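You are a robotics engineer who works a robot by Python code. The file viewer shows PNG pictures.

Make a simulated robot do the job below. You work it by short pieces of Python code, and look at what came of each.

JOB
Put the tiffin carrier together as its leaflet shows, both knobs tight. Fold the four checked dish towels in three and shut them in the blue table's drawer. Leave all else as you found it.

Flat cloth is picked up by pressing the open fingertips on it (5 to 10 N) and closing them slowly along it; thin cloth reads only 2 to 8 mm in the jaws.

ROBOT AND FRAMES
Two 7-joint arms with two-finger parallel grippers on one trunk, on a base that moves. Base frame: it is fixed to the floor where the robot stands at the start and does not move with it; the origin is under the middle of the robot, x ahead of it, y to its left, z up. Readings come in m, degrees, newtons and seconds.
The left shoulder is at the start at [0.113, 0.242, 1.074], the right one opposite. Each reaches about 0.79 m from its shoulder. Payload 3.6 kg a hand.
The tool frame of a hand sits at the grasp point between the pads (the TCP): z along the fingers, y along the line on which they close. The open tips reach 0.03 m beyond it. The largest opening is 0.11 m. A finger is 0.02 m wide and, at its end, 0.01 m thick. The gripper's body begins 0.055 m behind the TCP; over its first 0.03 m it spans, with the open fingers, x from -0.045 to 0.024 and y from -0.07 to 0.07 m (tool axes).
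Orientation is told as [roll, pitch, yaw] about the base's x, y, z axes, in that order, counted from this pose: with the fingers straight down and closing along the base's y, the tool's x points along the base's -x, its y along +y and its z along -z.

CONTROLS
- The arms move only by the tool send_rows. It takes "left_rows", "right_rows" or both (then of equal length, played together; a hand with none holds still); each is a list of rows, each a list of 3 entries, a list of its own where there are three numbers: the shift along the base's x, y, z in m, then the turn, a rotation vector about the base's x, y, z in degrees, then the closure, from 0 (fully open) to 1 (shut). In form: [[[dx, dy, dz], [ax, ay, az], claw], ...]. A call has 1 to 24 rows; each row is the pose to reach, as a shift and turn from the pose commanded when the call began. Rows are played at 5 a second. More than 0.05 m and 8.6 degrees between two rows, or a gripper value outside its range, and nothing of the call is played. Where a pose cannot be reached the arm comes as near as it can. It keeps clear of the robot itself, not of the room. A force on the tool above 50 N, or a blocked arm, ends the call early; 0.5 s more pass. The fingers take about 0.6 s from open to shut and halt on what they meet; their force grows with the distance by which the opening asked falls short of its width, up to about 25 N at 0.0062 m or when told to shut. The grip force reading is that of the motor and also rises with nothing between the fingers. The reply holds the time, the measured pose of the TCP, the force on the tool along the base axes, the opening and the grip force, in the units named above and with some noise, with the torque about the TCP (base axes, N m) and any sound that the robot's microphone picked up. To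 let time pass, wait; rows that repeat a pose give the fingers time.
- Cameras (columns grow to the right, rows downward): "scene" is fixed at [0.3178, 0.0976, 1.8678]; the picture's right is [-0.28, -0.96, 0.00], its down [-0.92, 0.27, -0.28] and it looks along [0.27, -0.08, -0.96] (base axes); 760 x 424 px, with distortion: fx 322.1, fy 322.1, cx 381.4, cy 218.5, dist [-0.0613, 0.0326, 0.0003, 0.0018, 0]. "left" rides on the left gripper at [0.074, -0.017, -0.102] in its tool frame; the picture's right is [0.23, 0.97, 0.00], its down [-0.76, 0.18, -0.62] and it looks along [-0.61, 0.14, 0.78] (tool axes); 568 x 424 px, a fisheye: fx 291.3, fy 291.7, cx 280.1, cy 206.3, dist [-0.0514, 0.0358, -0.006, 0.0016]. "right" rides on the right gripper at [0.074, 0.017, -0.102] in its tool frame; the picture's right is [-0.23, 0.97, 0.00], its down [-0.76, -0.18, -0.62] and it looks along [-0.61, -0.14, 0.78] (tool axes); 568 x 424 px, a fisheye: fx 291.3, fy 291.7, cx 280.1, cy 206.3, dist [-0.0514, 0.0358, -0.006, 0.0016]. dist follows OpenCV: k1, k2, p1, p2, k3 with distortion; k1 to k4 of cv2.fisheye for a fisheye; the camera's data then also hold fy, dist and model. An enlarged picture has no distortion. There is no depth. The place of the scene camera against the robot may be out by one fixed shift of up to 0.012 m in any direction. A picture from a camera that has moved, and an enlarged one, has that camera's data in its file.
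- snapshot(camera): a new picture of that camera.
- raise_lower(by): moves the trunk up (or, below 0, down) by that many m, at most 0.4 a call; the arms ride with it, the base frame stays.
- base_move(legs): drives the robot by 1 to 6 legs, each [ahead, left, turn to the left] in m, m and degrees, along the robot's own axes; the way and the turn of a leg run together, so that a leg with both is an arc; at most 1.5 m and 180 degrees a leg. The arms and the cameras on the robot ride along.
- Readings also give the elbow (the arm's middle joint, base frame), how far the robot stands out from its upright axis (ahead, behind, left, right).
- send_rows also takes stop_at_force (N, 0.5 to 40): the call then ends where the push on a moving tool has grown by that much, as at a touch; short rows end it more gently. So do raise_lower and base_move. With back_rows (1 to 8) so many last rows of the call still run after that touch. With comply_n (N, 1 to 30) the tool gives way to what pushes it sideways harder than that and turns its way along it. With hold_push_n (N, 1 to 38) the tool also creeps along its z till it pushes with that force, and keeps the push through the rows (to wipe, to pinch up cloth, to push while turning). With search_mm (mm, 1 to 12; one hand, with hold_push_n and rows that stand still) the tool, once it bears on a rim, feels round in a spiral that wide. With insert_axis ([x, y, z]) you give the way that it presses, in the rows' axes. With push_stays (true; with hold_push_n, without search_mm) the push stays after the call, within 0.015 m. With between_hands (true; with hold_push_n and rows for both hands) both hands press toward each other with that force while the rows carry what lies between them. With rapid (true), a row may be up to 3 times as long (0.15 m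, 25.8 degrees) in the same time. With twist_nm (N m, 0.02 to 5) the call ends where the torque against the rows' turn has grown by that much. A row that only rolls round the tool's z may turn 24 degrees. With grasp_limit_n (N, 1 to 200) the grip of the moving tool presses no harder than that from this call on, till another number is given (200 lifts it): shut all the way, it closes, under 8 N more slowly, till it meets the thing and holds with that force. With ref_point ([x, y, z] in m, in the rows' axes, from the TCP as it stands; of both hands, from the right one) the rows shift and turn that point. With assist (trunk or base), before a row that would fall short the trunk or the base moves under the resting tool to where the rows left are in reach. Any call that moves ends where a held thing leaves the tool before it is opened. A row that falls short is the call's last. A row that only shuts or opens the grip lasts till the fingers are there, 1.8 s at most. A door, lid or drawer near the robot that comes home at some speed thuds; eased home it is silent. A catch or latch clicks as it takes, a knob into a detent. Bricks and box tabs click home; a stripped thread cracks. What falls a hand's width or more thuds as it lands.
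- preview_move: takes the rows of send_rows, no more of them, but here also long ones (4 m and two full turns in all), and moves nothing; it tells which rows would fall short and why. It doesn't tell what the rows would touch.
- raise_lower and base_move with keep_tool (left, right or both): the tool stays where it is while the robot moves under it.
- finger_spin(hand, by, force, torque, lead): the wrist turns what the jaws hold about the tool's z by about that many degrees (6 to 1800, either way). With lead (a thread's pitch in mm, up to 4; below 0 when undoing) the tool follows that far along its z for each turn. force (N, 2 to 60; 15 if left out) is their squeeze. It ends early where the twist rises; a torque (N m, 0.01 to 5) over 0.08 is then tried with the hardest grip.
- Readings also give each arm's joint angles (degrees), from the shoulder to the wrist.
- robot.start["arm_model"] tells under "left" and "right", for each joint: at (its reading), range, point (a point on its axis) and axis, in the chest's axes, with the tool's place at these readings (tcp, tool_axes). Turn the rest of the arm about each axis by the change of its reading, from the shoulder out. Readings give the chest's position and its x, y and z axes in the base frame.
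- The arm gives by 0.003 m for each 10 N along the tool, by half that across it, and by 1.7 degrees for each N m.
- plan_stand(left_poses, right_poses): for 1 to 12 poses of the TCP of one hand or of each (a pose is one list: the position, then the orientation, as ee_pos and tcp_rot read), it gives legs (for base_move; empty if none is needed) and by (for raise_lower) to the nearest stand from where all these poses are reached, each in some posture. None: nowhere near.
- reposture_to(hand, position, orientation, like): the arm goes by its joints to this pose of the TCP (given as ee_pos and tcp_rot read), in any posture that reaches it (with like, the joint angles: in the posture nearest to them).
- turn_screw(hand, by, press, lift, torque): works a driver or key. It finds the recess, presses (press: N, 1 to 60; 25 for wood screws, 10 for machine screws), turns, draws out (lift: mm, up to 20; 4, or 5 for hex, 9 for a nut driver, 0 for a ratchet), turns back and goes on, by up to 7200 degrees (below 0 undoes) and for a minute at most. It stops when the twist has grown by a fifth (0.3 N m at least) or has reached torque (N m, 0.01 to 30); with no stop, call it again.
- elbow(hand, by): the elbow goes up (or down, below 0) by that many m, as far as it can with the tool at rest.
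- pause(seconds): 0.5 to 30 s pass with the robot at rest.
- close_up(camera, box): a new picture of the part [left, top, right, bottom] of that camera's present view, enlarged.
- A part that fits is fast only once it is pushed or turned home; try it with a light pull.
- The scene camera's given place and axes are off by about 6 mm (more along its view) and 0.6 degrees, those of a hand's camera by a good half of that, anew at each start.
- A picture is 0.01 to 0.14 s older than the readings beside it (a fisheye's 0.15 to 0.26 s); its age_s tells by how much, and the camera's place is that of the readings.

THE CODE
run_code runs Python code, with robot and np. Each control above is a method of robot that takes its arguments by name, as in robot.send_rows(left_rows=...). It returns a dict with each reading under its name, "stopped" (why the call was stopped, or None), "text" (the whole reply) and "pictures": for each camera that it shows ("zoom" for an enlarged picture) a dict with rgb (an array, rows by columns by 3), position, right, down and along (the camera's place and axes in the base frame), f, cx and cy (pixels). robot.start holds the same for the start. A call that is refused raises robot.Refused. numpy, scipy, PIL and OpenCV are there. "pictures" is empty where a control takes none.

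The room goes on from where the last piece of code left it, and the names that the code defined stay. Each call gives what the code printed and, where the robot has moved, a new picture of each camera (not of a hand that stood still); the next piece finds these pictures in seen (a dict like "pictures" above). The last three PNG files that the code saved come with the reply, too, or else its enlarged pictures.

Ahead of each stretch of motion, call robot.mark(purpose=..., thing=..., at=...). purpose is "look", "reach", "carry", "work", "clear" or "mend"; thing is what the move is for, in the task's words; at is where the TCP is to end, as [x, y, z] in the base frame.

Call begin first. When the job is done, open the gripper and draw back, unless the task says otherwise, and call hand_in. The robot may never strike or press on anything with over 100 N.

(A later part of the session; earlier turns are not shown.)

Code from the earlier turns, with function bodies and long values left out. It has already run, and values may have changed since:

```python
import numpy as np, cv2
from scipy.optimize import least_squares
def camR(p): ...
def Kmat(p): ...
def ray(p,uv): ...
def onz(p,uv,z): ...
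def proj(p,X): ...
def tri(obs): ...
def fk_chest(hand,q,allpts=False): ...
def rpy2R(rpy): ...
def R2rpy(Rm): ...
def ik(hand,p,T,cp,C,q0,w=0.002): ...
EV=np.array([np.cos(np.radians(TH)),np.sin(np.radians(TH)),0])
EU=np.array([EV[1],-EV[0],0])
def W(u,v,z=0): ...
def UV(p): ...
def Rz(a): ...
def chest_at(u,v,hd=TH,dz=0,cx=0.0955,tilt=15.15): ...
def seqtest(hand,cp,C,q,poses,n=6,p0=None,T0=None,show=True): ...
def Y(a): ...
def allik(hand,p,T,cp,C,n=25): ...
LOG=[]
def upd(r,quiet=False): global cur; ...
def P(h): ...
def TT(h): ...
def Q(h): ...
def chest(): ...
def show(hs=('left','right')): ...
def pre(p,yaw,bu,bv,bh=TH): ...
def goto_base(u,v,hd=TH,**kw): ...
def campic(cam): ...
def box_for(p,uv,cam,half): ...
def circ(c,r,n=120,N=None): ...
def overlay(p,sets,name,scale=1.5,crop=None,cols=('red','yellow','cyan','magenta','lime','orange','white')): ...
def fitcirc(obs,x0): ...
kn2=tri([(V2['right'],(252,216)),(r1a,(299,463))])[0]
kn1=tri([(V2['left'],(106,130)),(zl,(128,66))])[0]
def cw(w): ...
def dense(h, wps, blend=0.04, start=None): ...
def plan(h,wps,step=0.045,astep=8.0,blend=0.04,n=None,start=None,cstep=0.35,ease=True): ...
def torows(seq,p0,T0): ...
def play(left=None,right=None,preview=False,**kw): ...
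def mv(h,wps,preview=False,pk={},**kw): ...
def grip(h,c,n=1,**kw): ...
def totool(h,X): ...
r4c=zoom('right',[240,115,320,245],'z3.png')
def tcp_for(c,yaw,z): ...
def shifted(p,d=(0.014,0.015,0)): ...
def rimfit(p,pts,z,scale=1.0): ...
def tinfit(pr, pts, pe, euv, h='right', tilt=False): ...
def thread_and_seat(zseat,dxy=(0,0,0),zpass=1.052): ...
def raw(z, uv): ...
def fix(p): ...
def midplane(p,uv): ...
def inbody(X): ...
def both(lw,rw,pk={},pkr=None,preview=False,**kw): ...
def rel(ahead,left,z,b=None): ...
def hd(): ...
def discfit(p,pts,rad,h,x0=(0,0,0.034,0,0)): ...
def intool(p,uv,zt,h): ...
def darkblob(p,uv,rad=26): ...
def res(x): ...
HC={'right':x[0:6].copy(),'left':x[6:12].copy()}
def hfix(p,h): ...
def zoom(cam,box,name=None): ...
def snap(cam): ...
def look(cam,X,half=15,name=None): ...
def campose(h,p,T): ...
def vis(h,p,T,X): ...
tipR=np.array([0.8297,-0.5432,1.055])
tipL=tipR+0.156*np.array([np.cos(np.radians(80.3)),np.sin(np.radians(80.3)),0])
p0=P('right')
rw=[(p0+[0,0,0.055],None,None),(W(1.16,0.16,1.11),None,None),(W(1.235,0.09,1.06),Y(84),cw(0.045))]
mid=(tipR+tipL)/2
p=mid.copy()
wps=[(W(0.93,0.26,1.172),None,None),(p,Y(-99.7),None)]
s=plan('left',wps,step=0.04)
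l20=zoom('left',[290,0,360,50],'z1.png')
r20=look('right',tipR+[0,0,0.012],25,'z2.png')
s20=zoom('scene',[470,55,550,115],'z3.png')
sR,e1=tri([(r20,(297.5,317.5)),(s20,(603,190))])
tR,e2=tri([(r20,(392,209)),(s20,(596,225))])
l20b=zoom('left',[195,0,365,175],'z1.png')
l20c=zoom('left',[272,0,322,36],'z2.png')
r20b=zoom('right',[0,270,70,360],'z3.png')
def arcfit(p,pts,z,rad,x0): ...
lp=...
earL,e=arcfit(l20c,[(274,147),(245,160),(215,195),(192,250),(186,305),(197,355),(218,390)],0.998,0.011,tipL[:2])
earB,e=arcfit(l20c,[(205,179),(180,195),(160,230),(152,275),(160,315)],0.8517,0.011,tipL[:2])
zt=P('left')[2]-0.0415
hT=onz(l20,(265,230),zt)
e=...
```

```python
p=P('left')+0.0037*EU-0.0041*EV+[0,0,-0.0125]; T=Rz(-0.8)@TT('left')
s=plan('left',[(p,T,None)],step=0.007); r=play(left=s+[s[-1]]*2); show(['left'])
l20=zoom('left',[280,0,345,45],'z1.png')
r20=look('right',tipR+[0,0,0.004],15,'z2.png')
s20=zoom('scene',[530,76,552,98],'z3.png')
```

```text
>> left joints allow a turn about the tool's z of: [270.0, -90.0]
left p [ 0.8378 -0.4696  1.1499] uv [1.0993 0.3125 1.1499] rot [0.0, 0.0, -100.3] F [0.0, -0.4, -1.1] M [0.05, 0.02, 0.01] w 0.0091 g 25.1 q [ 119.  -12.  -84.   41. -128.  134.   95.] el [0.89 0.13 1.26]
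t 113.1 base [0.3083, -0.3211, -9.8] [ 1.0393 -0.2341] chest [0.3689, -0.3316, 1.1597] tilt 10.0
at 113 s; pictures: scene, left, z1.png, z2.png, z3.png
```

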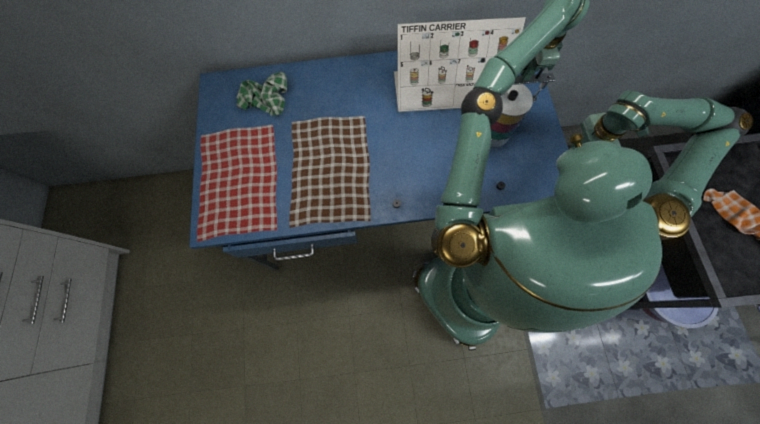

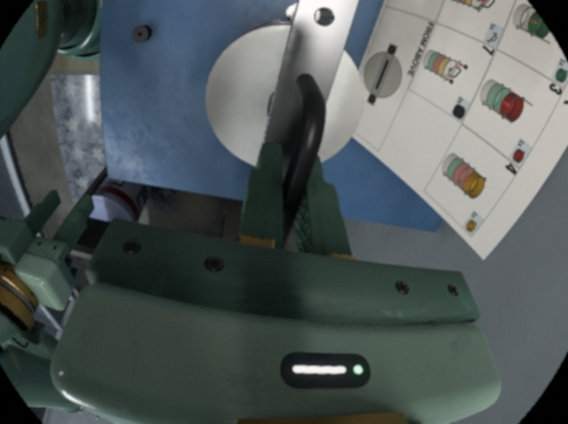

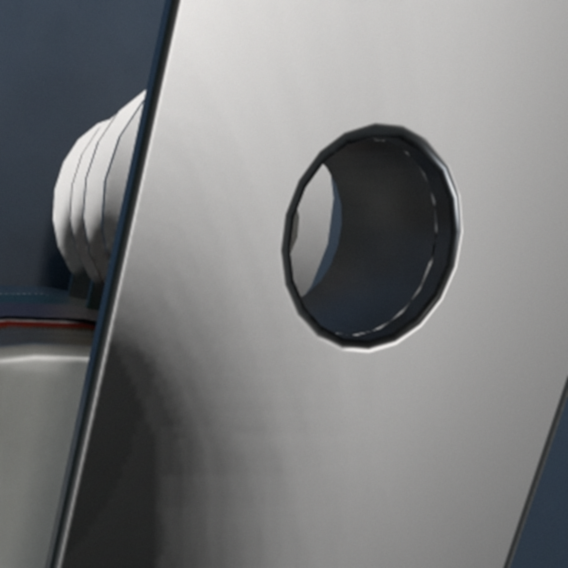

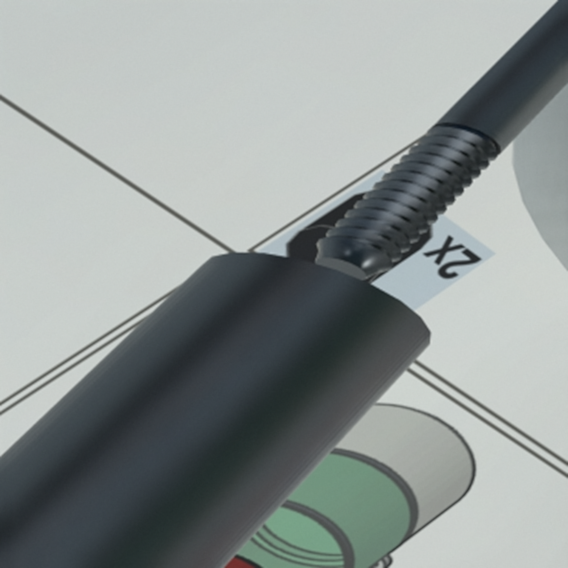

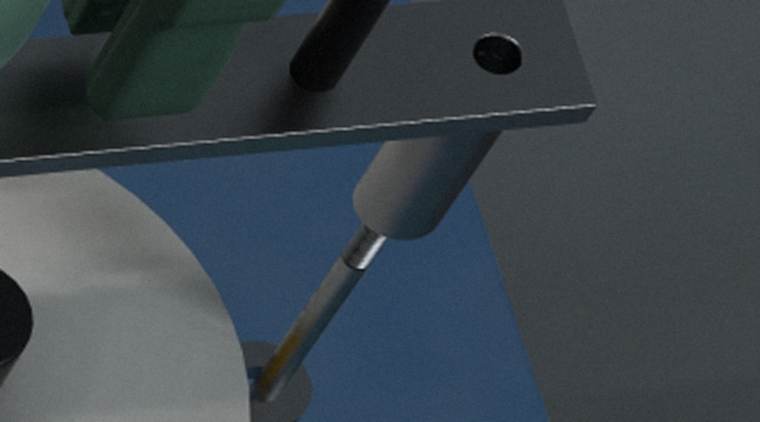

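```python
p=P('left')-0.0004*EV; T=Rz(0.25)@TT('left'); p[2]=1.072
r=mv('left',[(p+[0,0,0.074],T,None),(p,T,None)],pk=dict(step=0.005,blend=0),stop_at_force=4); show(['left'])
l20=zoom('left',[280,0,365,55],'z1.png')
r20=look('right',tipR+[0,0,-0.02],40,'z2.png')
s20=zoom('scene',[480,65,560,125],'z3.png')
```

```text
STOPPED: stopped in row 14 (left hand): the force on the tool changed by as much as was asked; the commanded pose now lies on the row's line, as far along as the tool got
  >> left joints allow a turn about the tool's z of: [280.0, -80.0]
  >> stopped in row 14 (left hand): the force on the tool changed by as much as was asked; the commanded pose now lies on the row's line, as far along as the tool got
left p [ 0.8371 -0.4694  1.0909] uv [1.0992 0.3118 1.0909] rot [0.0, -0.1, -100.3] F [0.6, 0.0, -0.9] M [-0.02, 0.08, 0.01] w 0.0091 g 25.3 q [ 111.   -8.  -82.   51. -130.  127.  104.] el [0.87 0.15 1.22]
t 116.4 base [0.3083, -0.321, -9.8] [ 1.0392 -0.2341] chest [0.3688, -0.3314, 1.1596] tilt 10.0
at 116 s; pictures: scene, left, z1.png, z2.png, z3.png
```

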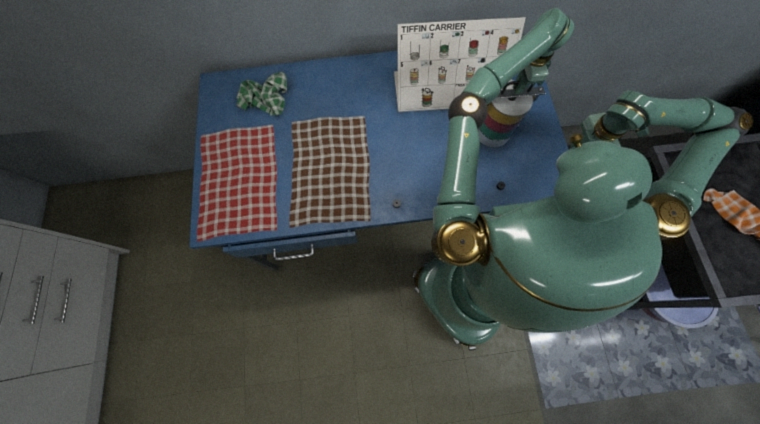

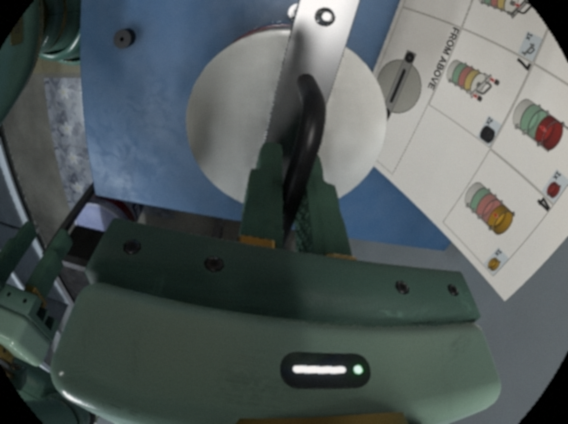

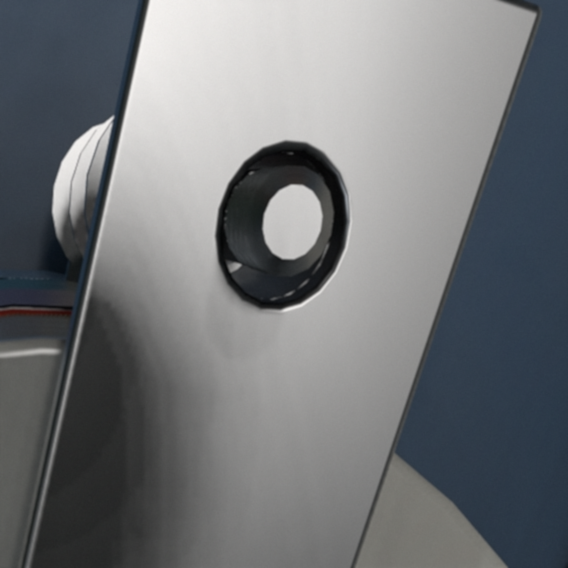

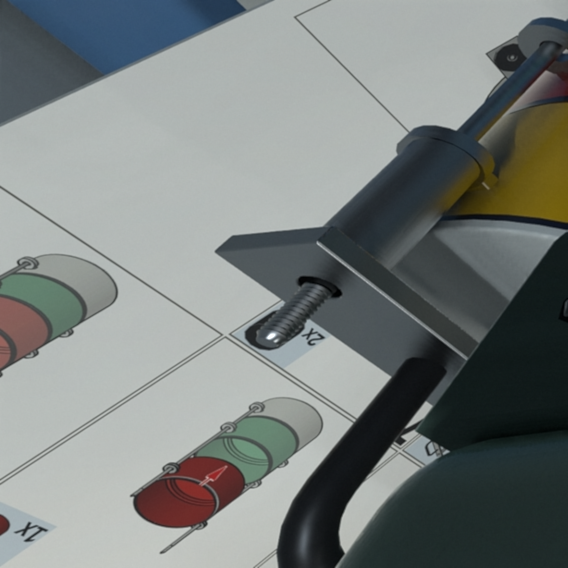

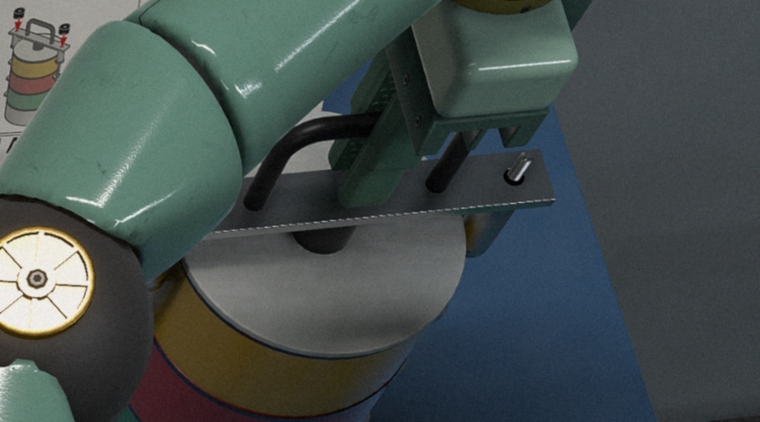

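```python
tipL_l=onz(l20,(292,222),1.061); print('left tip in left frame',tipL_l,UV(tipL_l))
Tg=rpy2R([0.2,-0.2,91.4]); pg=np.array([0.5545,-0.5791,0.8612])
for uv in [(275,125),(355,118),(388,225),(407,226),(430,350),(450,440),(463,528),(265,528)]:
    d=ray(r4c,uv)[0]@Tg; o=(r4c['position']-pg)@Tg+HC['right'][:3]; X=o+d*(0.01-o[0])/d[0]; print(uv,X)
# handle outline in the plane of the bar
def onv(p,uv,v):
    d=ray(p,uv)[0]; o=np.array(p['position']); t=(v-UV(o)[1])/(d@EV); return UV(o+t*d)
for uv in [(272,338),(319,287),(424,366),(400,375),(335,460),(300,495),(278,550)]: print('r20',uv,onv(r20,uv,0.3118))
kr=look('right',kn2,22,'z1.png')
ks=look('scene',kn1,8,'z2.png')
ks2=look('scene',kn2,8,'z3.png')
```

```text
left tip in left frame [ 0.8496 -0.3946  1.061 ] [1.0234 0.3119 1.061 ]
(275, 125) [0.01   0.0028 0.0277]
(355, 118) [0.01   0.0118 0.0252]
(388, 225) [0.01   0.0139 0.0014]
(407, 226) [0.01   0.0157 0.0005]
(430, 350) [ 0.01    0.016  -0.0193]
(450, 440) [ 0.01    0.0164 -0.0306]
(463, 528) [ 0.01    0.0164 -0.0399]
(265, 528) [ 0.01    0.0024 -0.0367]
r20 (272, 338) [1.1723 0.3118 1.0569]
r20 (319, 287) [1.1727 0.3118 1.0439]
r20 (424, 366) [1.1381 0.3118 1.0446]
r20 (400, 375) [1.1419 0.3118 1.0491]
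r20 (335, 460) [1.1413 0.3118 1.0699]
r20 (300, 495) [1.1427 0.3118 1.0782]
r20 (278, 550) [1.1386 0.3118 1.088 ]
at 116 s; pictures: z1.png, z2.png, z3.png
```

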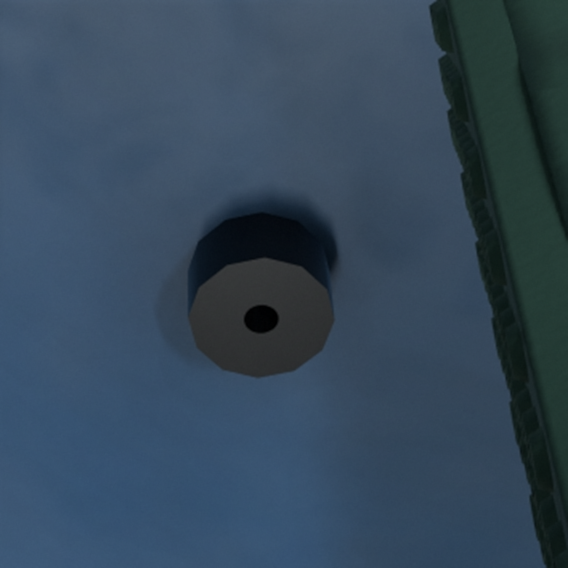

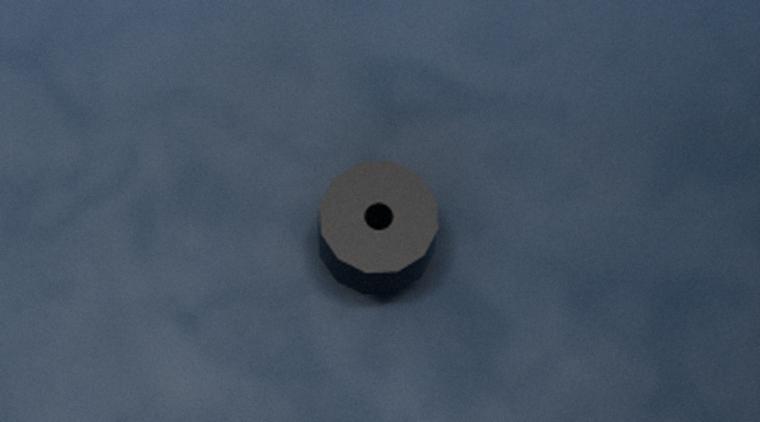

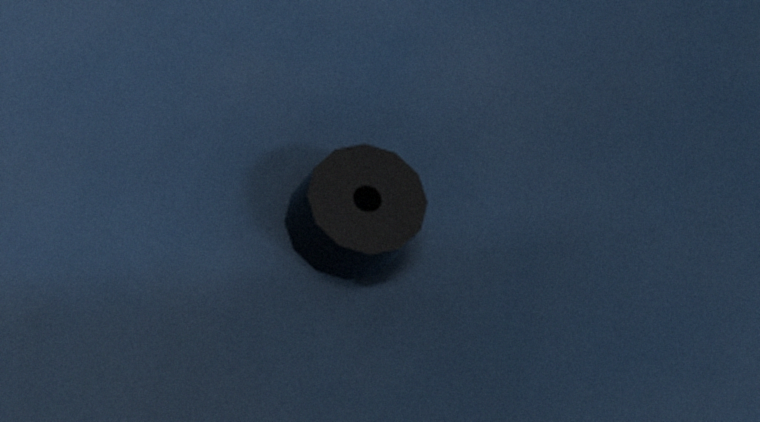

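```python
def poly12(p,pts,z):
    X=onz(p,np.array(pts,float),z); c=X.mean(0); d=X-c; a=np.arctan2(d[:,1],d[:,0])
    return c,np.linalg.norm(d,axis=1).mean(),np.degrees(np.angle(np.exp(12j*a).mean())/12)
K2,e=tri([(kr,(261,319)),(ks2,(367,198))]); print(K2,e)
print(poly12(kr,[(266,258),(302,264),(326,288),(334,321),(322,351),(294,371),(257,377),(223,369),(197,347),(189,314),(199,286),(229,265)],0.826))
print('k2 bottom',onz(kr,(262,212),0.808),onz(kr,(266,258),0.826))
print(poly12(ks,[(364,161),(394,161),(421,176),(437,201),(437,230),(423,256),(396,272),(365,273),(338,259),(320,233),(320,203),(336,177)],0.826))
cp,C=chest()
K1=np.array([0.6665,-0.0415,0.826]);K2=np.array([0.6235,-0.4128,0.826])
seqtest('right',cp,C,Q('right'),[('k2',K2+[0,0,0.016],Y(81)),('up',W(1.15,0.2,1.11),Y(81)),('rod',tipR+[0,0,0.035],Y(81)),('a',tipR+[0,0,0.025],Y(131)),('b',tipR+[0,0,0.025],Y(31))])
seqtest('left',cp,C,Q('left'),[('up',W(1.0,0.25,1.16),Y(-99)),('k1',K1+[0,0,0.016],Y(-99)),('up',W(0.9,0.2,1.11),Y(-99)),('rod',tipL+[0,0,0.035],Y(-99)),('a',tipL+[0,0,0.025],Y(-49)),('b',tipL+[0,0,0.025],Y(-149))])
```

```text
[ 0.6266 -0.4085  0.8301] [0.0008556075874860348, 0.0008556075874861774]
(array([ 0.628 , -0.4057,  0.826 ]), np.float64(0.014114311573880134), np.float64(9.135865442873785))
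k2 bottom [ 0.6235 -0.4175  0.808 ] [ 0.6231 -0.4186  0.826 ]
(array([ 0.6672, -0.0369,  0.826 ]), np.float64(0.014022838778301155), np.float64(-0.8298294112948247))
k2       [  77.   21.  -93.  122. -151.  112.  154.] e 0.0000 0.0 worst 0.0000 elbow [1.37 0.12 1.03]
up       [ 112.   31.  -77.  107. -123.  132.  121.] e 0.0000 0.0 worst 0.0000 elbow [1.42 0.12 1.22]
rod      [ 112.   25.  -86.   79. -125.  126.  100.] e 0.0000 0.0 worst 0.0000 elbow [1.39 0.13 1.22]
a        [ 114.   26.  -91.   80. -119.  120.   54.] e 0.0000 0.0 worst 0.0000 elbow [1.39 0.13 1.23]
b        [ 106.   25.  -79.   80. -135.  132.  147.] e 0.0000 0.0 worst 0.0000 elbow [1.39 0.14 1.19]
up       [ 118.   14.  -78.   82. -127.  137.  111.] e 0.0000 0.0 worst 0.0000 elbow [0.75 0.14 1.26]
k1       [  68.   84.  -86.  137. -139.   88.  122.] e 0.0000 0.0 worst 0.0000 elbow [ 0.49 -0.1   1.12]
up       [ 111.   36.  -77.  109. -124.  134.  118.] e 0.0000 0.0 worst 0.0000 elbow [0.64 0.11 1.22]
rod      [ 111.    8.  -84.   67. -128.  127.  106.] e 0.0000 0.0 worst 0.0000 elbow [0.79 0.15 1.22]
a        [ 106.    7.  -78.   68. -138.  132.  153.] e 0.0000 0.0 worst 0.0000 elbow [0.79 0.16 1.2 ]
b        [ 113.    8.  -88.   68. -121.  121.   59.] e 0.0000 0.0 worst 0.0000 elbow [0.78 0.15 1.23]
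at 116 s; pictures: none, as the robot has not moved
```

```python
K1=np.array([0.667,-0.037,0.826]);K2=np.array([0.627,-0.407,0.826])
robot.mark(purpose='clear',thing='handle bar',at=list(P('left')+[0,0,0.05]))
grip('left',cw(0.04))
p0=P('left')
robot.mark(purpose='reach',thing='knobs',at=list(K1+[0,0,0.016]))
lw=[(p0+[0,0,0.055],None,None),(W(0.93,0.20,1.15),None,cw(0.045)),(K1+[0,0,0.12],Y(-105.8),None),(K1+[0,0,0.055],None,None)]
rw=[(K2+[0,0,0.12],Y(84.1),cw(0.045)),(K2+[0,0,0.055],None,None)]
both(lw,rw,preview=True)
a=plan('left',lw,blend=0.03); b=plan('right',rw,n=len(a),blend=0.03)
r=play(left=a+[a[-1]]*2,right=b+[b[-1]]*2); show()
kl=look('left',K1,35,'z1.png'); kr=look('right',K2,35,'z2.png')
s21=zoom('scene',[480,65,560,125],'z3.png')
```

```text
PREVIEW every row is in reach
  >> left joints allow a turn about the tool's z of: [280.0, -60.0]
  >> right joints allow a turn about the tool's z of: [30.0, -350.0]
left p [ 0.6668 -0.0363  0.8804] uv [0.6998 0.0731 0.8804] rot [0.0, 0.1, -105.6] F [-0.1, 0.0, 0.1] M [0.0, -0.01, 0.01] w 0.0432 g 0.0 q [  71.   87.  -82.  140. -135.   93.  111.] el [ 0.49 -0.11  1.14]
right p [ 0.6269 -0.4072  0.8808] uv [1.0722 0.0943 0.8808] rot [0.1, 0.0, 84.1] F [0.1, 0.0, -0.2] M [0.0, 0.02, 0.0] w 0.0446 g 0.0 q [  82.   20.  -91.  124. -145.  114.  153.] el [1.36 0.13 1.07]
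t 120.9 base [0.3083, -0.321, -9.8] [ 1.0392 -0.2341] chest [0.369, -0.3311, 1.1602] tilt 9.9
at 121 s; pictures: scene, right, left, z1.png, z2.png, z3.png
```

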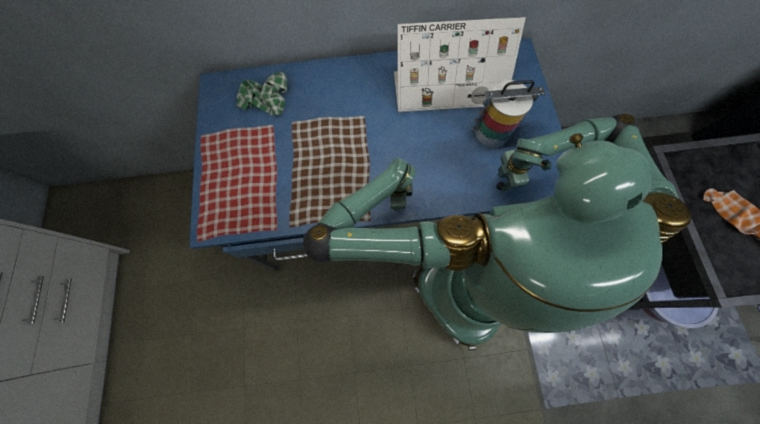

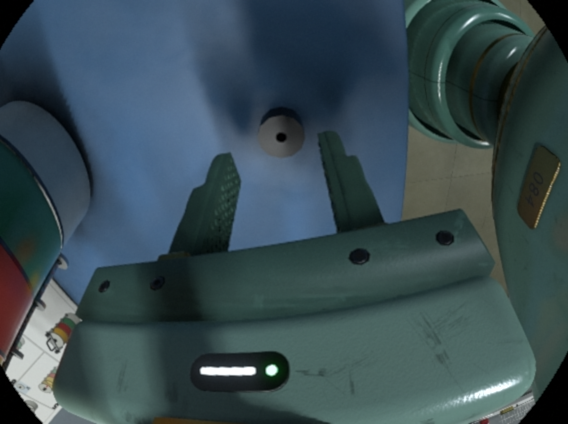

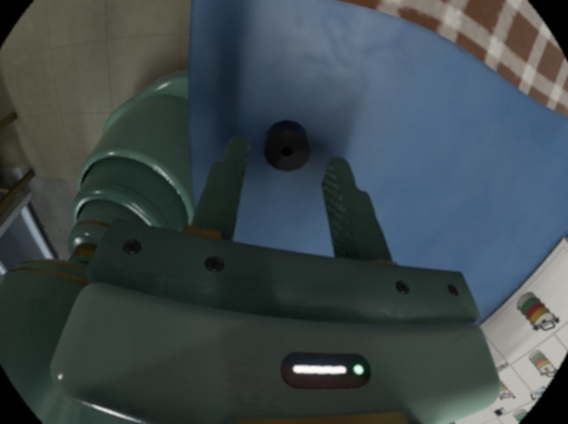

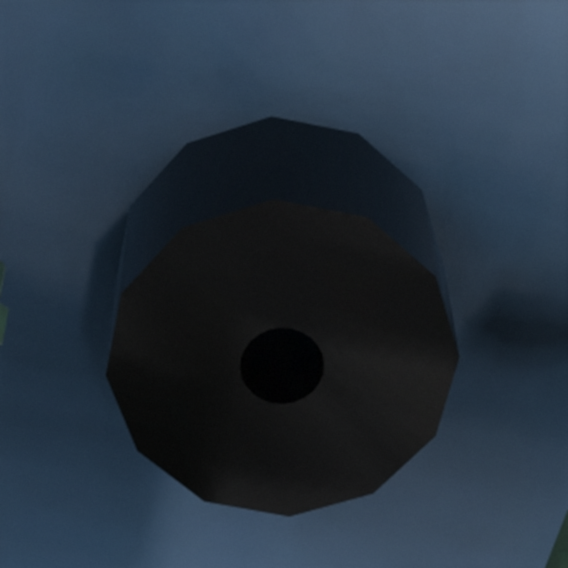

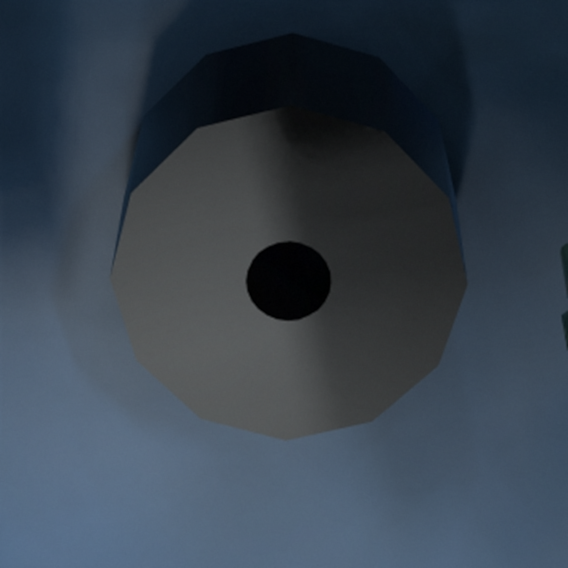

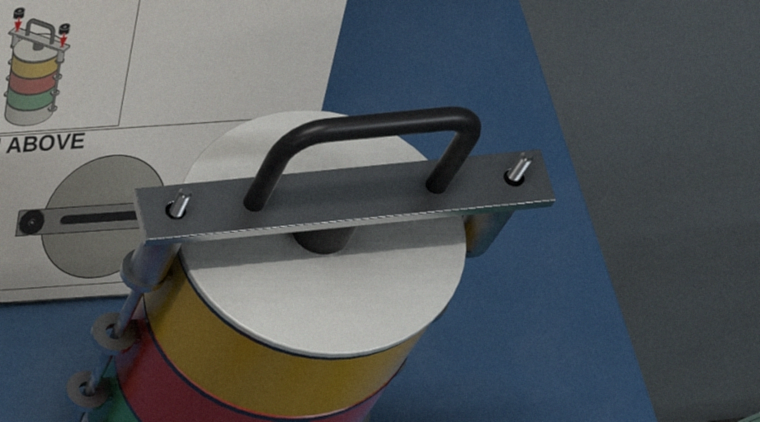

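```python
pl_=[(275,202),(367,215),(436,275),(459,357),(436,436),(373,493),(289,516),(205,501),(138,450),(107,374),(122,293),(185,226)]
pr_=[(291,107),(384,131),(448,196),(467,283),(439,365),(373,421),(286,440),(199,418),(136,358),(112,276),(131,192),(197,128)]
def knobfit(p,pts,R=0.014):
    c,r_,a=poly12(p,pts,0.826); z=p['position'][2]-(p['position'][2]-0.826)*R/r_; return poly12(p,pts,z)
a=knobfit(kl,pl_); b=knobfit(kr,pr_); print(a,b)
for p,c,top,bot in ((kl,a[0],(275,202),(272,117)),(kr,b[0],(291,107),(292,33))):
    t=onz(p,top,c[2]); 
    zs_=np.arange(0.79,0.83,0.0005); d=[np.linalg.norm(onz(p,bot,z)[:2]-t[:2]) for z in zs_]; print('bottom z',zs_[np.argmin(d)])
```

```text
(array([ 0.667 , -0.0412,  0.8306]), np.float64(0.014000000000000004), np.float64(0.8887094439952176)) (array([ 0.6256, -0.4076,  0.8256]), np.float64(0.013999999999999976), np.float64(9.899684132065897))
bottom z 0.8139999999999974
bottom z 0.8094999999999979
at 121 s; pictures: none, as the robot has not moved
```

```python
gl=np.r_[a[0][:2],0.8472]; gr=np.r_[b[0][:2],0.8427]
A=plan('left',[(gl+[0,0,0.012],Y(-104.1),cw(0.04)),(gl,None,None)],step=0.012,blend=0.006); B=plan('right',[(gr+[0,0,0.012],Y(84.9),cw(0.04)),(gr,None,None)],n=len(A),step=0.012,blend=0.006)
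r=play(left=A,right=B); show()
r=play(left=[(P('left'),TT('left'),1.0)],right=[(P('right'),TT('right'),1.0)]); show()
kl=zoom('left',[240,115,340,215],'z1.png'); kr=zoom('right',[230,115,330,215],'z2.png')
```

```text
>> left joints allow a turn about the tool's z of: [290.0, -50.0]
  >> right joints allow a turn about the tool's z of: [30.0, -360.0]
left p [ 0.6665 -0.0416  0.8508] uv [0.705  0.0736 0.8508] rot [0.1, 0.1, -104.1] F [-1.1, 0.4, 7.3] M [-0.09, -0.13, -0.05] w 0.0398 g 0.0 q [  68.   84.  -85.  138. -139.   89.  116.] el [ 0.49 -0.1   1.13]
right p [ 0.6256 -0.407   0.845 ] uv [1.0722 0.093  0.845 ] rot [0.0, 0.0, 84.6] F [2.1, 0.1, 4.3] M [0.04, 0.09, -0.01] w 0.0403 g 0.1 q [  78.   20.  -95.  121. -149.  110.  152.] el [1.36 0.13 1.04]
t 122.0 base [0.3083, -0.321, -9.8] [ 1.0392 -0.2341] chest [0.3677, -0.3313, 1.1607] tilt 9.9
  >> left joints allow a turn about the tool's z of: [290.0, -50.0]
  >> right joints allow a turn about the tool's z of: [30.0, -360.0]
left p [ 0.6652 -0.0413  0.8507] uv [0.705  0.0723 0.8507] rot [0.3, 0.0, -104.1] F [-3.6, 2.6, 10.2] M [-0.04, -0.04, -0.05] w 0.0259 g 25.4 q [  67.   84.  -85.  138. -139.   89.  116.] el [ 0.49 -0.1   1.13]
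right p [ 0.6237 -0.4068  0.8448] uv [1.0723 0.0911 0.8448] rot [0.2, -0.1, 84.7] F [-0.7, -1.0, 6.4] M [0.03, 0.18, 0.02] w 0.0259 g 25.2 q [  78.   20.  -95.  121. -149.  110.  152.] el [1.36 0.13 1.04]
t 122.5 base [0.3082, -0.321, -9.7] [ 1.0392 -0.2342] chest [0.3674, -0.3311, 1.1605] tilt 9.9
at 123 s; pictures: scene, right, left, z1.png, z2.png
```

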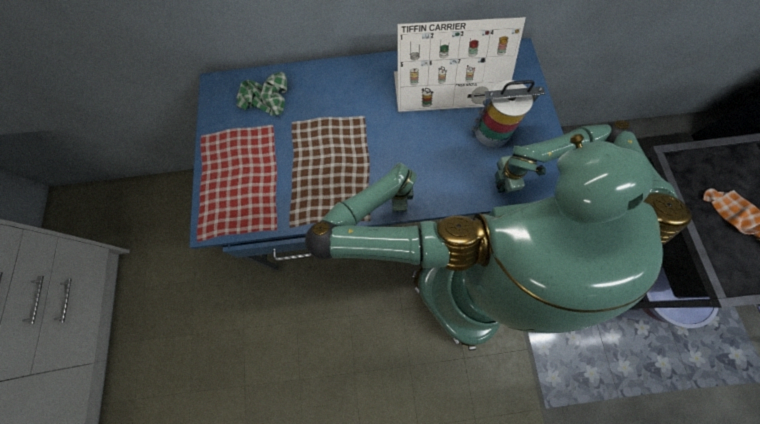

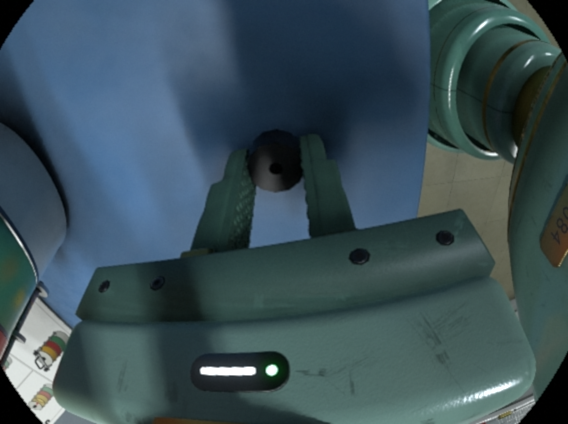

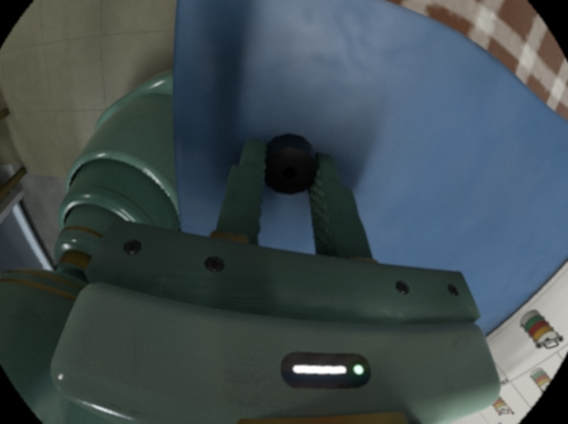

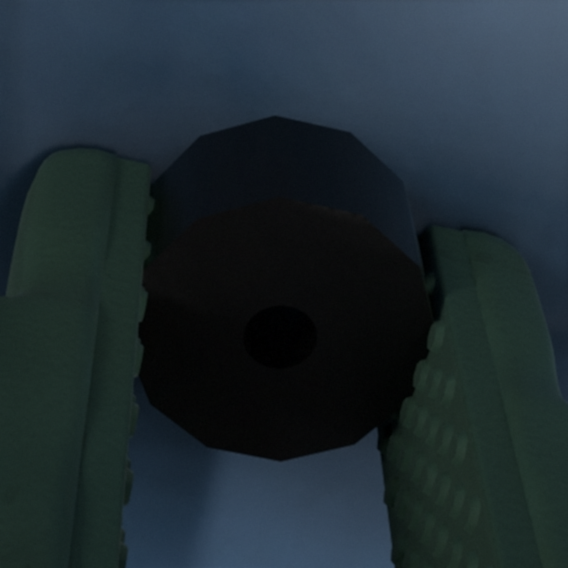

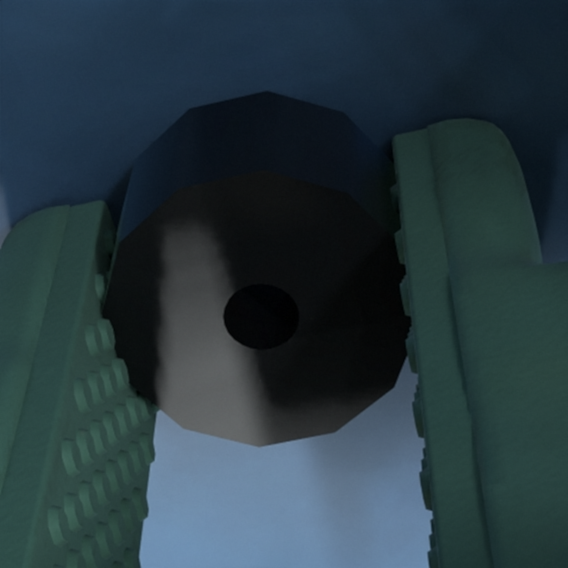

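```python
print('knob in tool',intool(kl,(281,337),0.0145,'left'),intool(kr,(261,316),0.0145,'right'))
for h,p,pts in (('left',kl,[(279,202),(361,214),(421,268),(358,441),(281,461),(205,447),(148,402)]),('right',kr,[(266,172),(346,195),(336,432),(260,447),(184,428),(120,245),(183,188)])):
    X=intool(p,np.array(pts,float),0.0145,h); s=least_squares(lambda c:np.hypot(X[:,0]-c[0],X[:,1]-c[1])-c[2],[0,0,0.014]); print(h,s.x)
hl=np.r_[tipL_l[:2],1.118]; hr=np.r_[tipR[:2],1.112]
robot.mark(purpose='carry',thing='knobs',at=list(hr-[0,0,0.025]))
lw=[(P('left')+[0,0,0.10],None,None),(W(0.90,0.22,1.135),Y(-99.7),None),(hl,None,None)]
rw=[(P('right')+[0,0,0.12],None,None),(W(1.17,0.17,1.13),Y(80.3),None),(hr,None,None)]
both(lw,rw,preview=True)
```

```text
knob in tool [0.0028 0.0004 0.0145] [ 0.0038 -0.0008  0.0145]
left [0.0027 0.0004 0.0134]
right [ 0.0036 -0.0009  0.0134]
PREVIEW every row is in reach
at 123 s; pictures: scene
```

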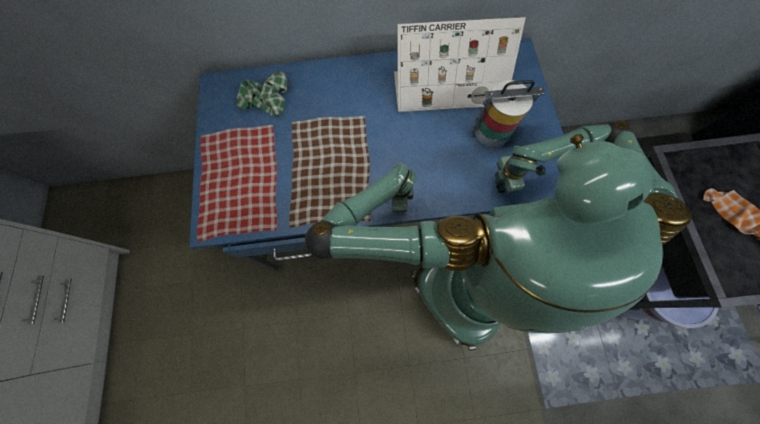

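```python
robot.mark(purpose='reach',thing='knobs',at=list(P('right')+[0,0,0.004]))
seqs={}
for h,d in (('left',[0.0027,0.0002,-0.0055]),('right',[0.0036,-0.0004,-0.005])):
    p0=P(h);T=TT(h);p=p0+T@np.array(d)
    seqs[h]=[(p0+[0,0,0.001],T,cw(0.031)),(p0+[0,0,0.002],T,cw(0.031)),(p,T,cw(0.031)),(p,T,cw(0.031)),(p,T,1.0),(p,T,1.0)]
r=play(**seqs); show()
kl=zoom('left',[240,115,340,215],'z1.png'); kr=zoom('right',[230,115,330,215],'z2.png')
```

```text
>> left joints allow a turn about the tool's z of: [290.0, -50.0]
  >> right joints allow a turn about the tool's z of: [30.0, -360.0]
left p [ 0.6672 -0.0385  0.8533] uv [0.7019 0.0738 0.8533] rot [0.0, 0.0, -104.2] F [0.1, 0.2, 0.2] M [-0.03, 0.02, 0.0] w 0.0252 g 24.6 q [  68.   85.  -84.  138. -138.   89.  115.] el [ 0.49 -0.1   1.13]
right p [ 0.6253 -0.4106  0.8486] uv [1.0758 0.0933 0.8486] rot [-0.2, -0.1, 84.7] F [0.2, 0.2, -0.3] M [-0.02, 0.03, 0.0] w 0.0259 g 25.9 q [  79.   20.  -94.  122. -149.  110.  152.] el [1.36 0.13 1.05]
t 124.2 base [0.3083, -0.321, -9.8] [ 1.0392 -0.2341] chest [0.3687, -0.3312, 1.1603] tilt 9.9
at 124 s; pictures: scene, right, z1.png, z2.png
```

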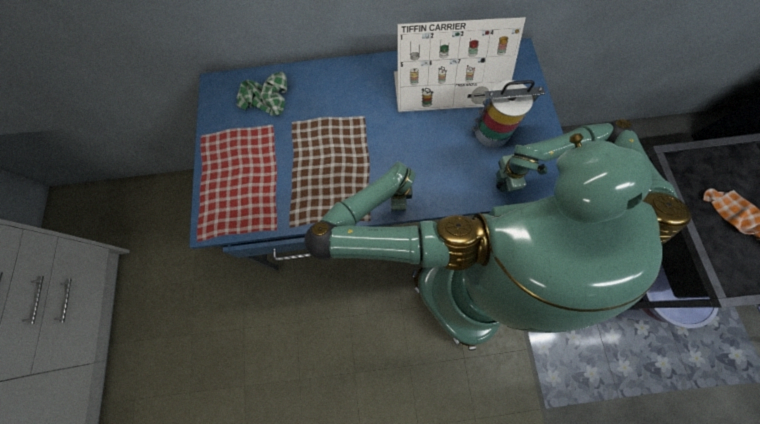

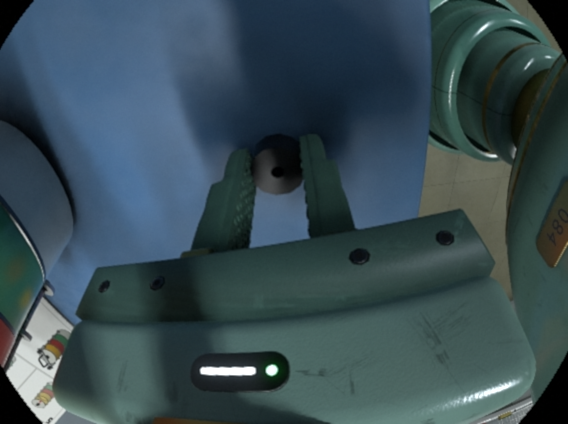

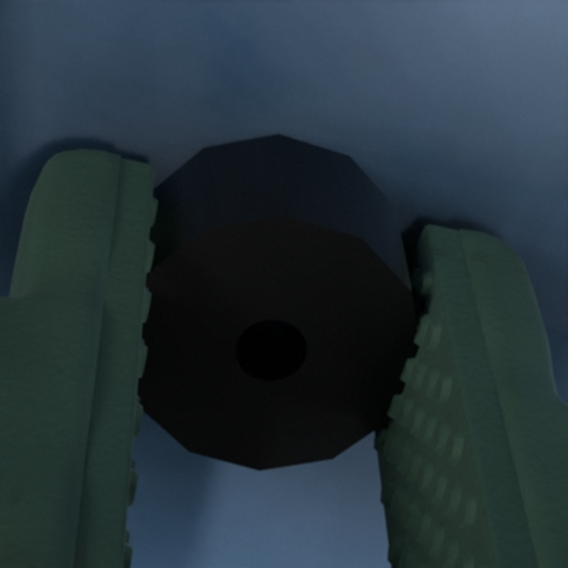

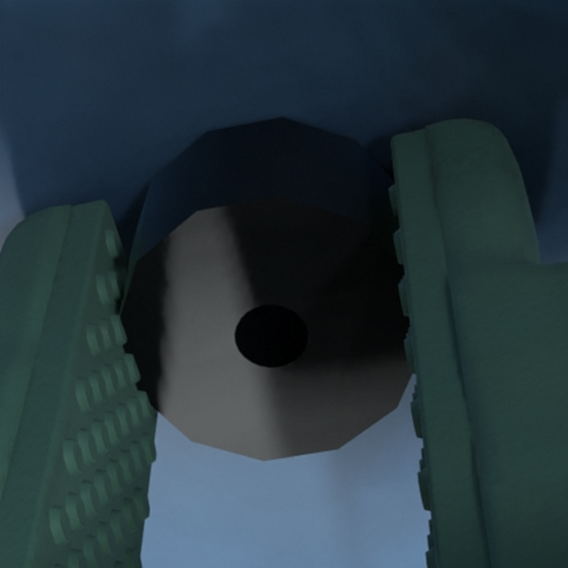

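```python
KT={'left':intool(kl,(271,350),0.0172,'left'),'right':intool(kr,(271,336),0.0183,'right')}; print(KT)
robot.mark(purpose='carry',thing='knobs',at=list(hr-[0,0,0.02]))
hl=np.r_[tipL_l[:2],1.121]; hr=np.r_[tipR[:2],1.117]
lw=[(P('left')+[0,0,0.10],None,None),(W(0.90,0.22,1.14),Y(-99.7),None),(hl,None,None)]
rw=[(P('right')+[0,0,0.12],None,None),(W(1.17,0.17,1.135),Y(80.3),None),(hr,None,None)]
a=plan('left',lw,blend=0.05); b=plan('right',rw,n=len(a),blend=0.05)
r=play(left=a+[a[-1]]*2,right=b+[b[-1]]*2); show()
kl2=zoom('left',[235,75,345,205],'z1.png'); kr2=zoom('right',[225,75,335,205],'z2.png')
s22=zoom('scene',[480,65,560,125],'z3.png')
```

```text
{'left': array([-0.0003,  0.0004,  0.0172]), 'right': array([-0.0003, -0.001 ,  0.0183])}
STOPPED: stopped in row 5 (left hand): the held thing left the tool; the commanded pose is now the measured one
  >> left joints allow a turn about the tool's z of: [280.0, -90.0]
  >> right joints allow a turn about the tool's z of: [50.0, -330.0]
  >> stopped in row 5 (left hand): the held thing left the tool; the commanded pose is now the measured one
left p [ 0.6958 -0.0932  0.999 ] uv [0.7512 0.111  0.999 ] rot [-0.3, 0.3, -103.2] F [0.6, 0.0, 0.1] M [-0.01, 0.09, -0.01] w 0.0 g 19.8 q [  92.   74.  -73.  138. -126.  121.  109.] el [ 0.51 -0.04  1.15]
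right p [ 0.6338 -0.4263  0.9856] uv [1.0899 0.1042 0.9856] rot [-0.1, -0.3, 84.6] F [0.3, -0.1, -0.5] M [0.01, 0.04, 0.0] w 0.0259 g 25.2 q [  94.   22.  -80.  127. -133.  123.  148.] el [1.37 0.15 1.13]
t 125.5 base [0.3083, -0.3211, -9.7] [ 1.0393 -0.2341] chest [0.37, -0.3324, 1.1586] tilt 10.1
at 126 s; pictures: scene, right, left, z1.png, z2.png, z3.png
```

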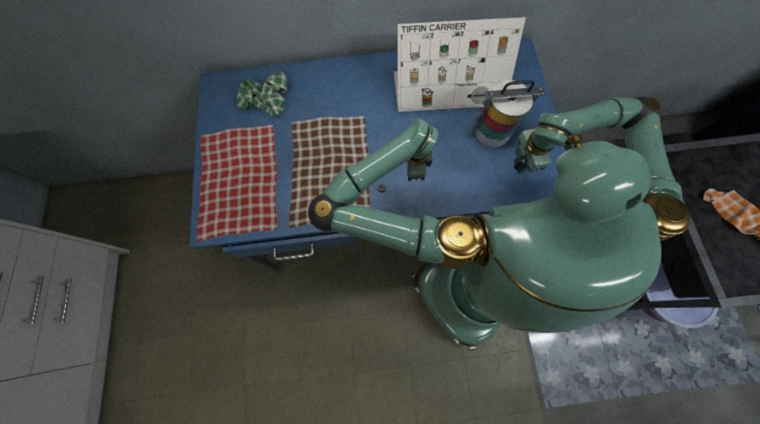

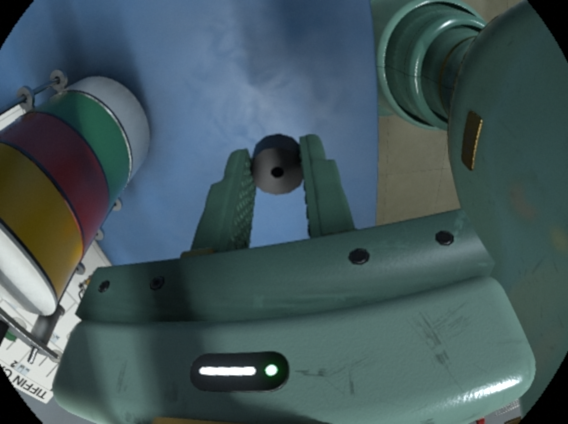

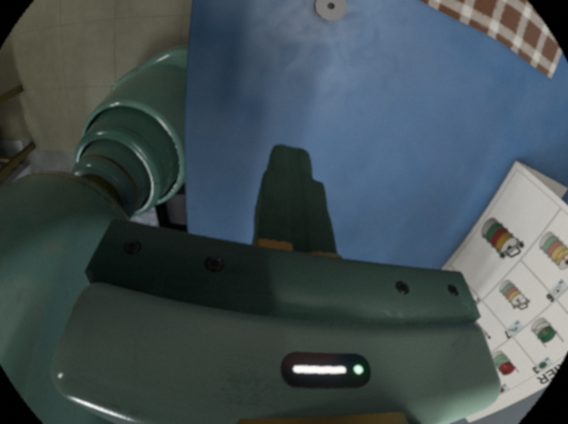

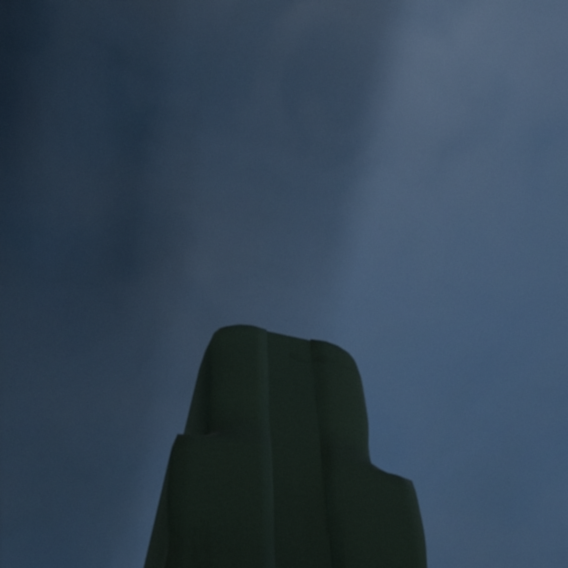

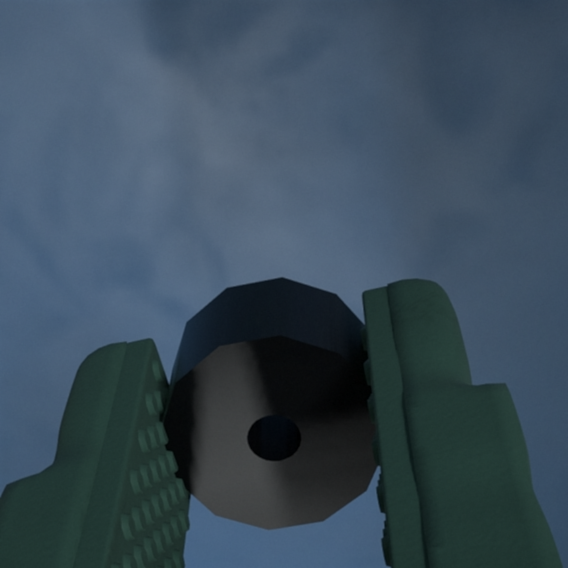

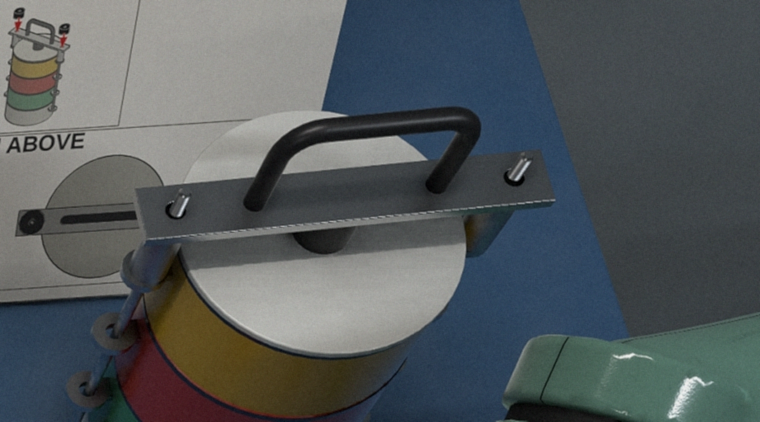

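```python
print(LOG[-1][-300:])
r=upd(robot.pause(seconds=0.5)); print(r['text'][-200:])
ks=zoom('scene',[371,179,391,199],'z1.png')
kl=zoom('left',[305,0,355,30],'z2.png')
kr2=zoom('right',[230,115,330,215],'z3.png')
```

```text
ding: [0.3083, -0.3211, -9.7]
stands out: [0.44, 0.31, 0.6, 0.4]
chest position: [0.37, -0.3324, 1.1586]
chest axes: [[0.9709, -0.1632, -0.175], [0.1659, 0.9861, 0.0008], [0.1725, -0.0298, 0.9846]]
stopped in row 5 (left hand): the held thing left the tool; the commanded pose is now the measured one
ding: [0.3083, -0.3211, -9.8]
stands out: [0.44, 0.31, 0.6, 0.4]
chest position: [0.3693, -0.3313, 1.1589]
chest axes: [[0.971, -0.1635, -0.1742], [0.1661, 0.9861, -0.0001], [0.1718, -0.0288, 0.9847]]
at 126 s; pictures: scene, z1.png, z2.png, z3.png
```

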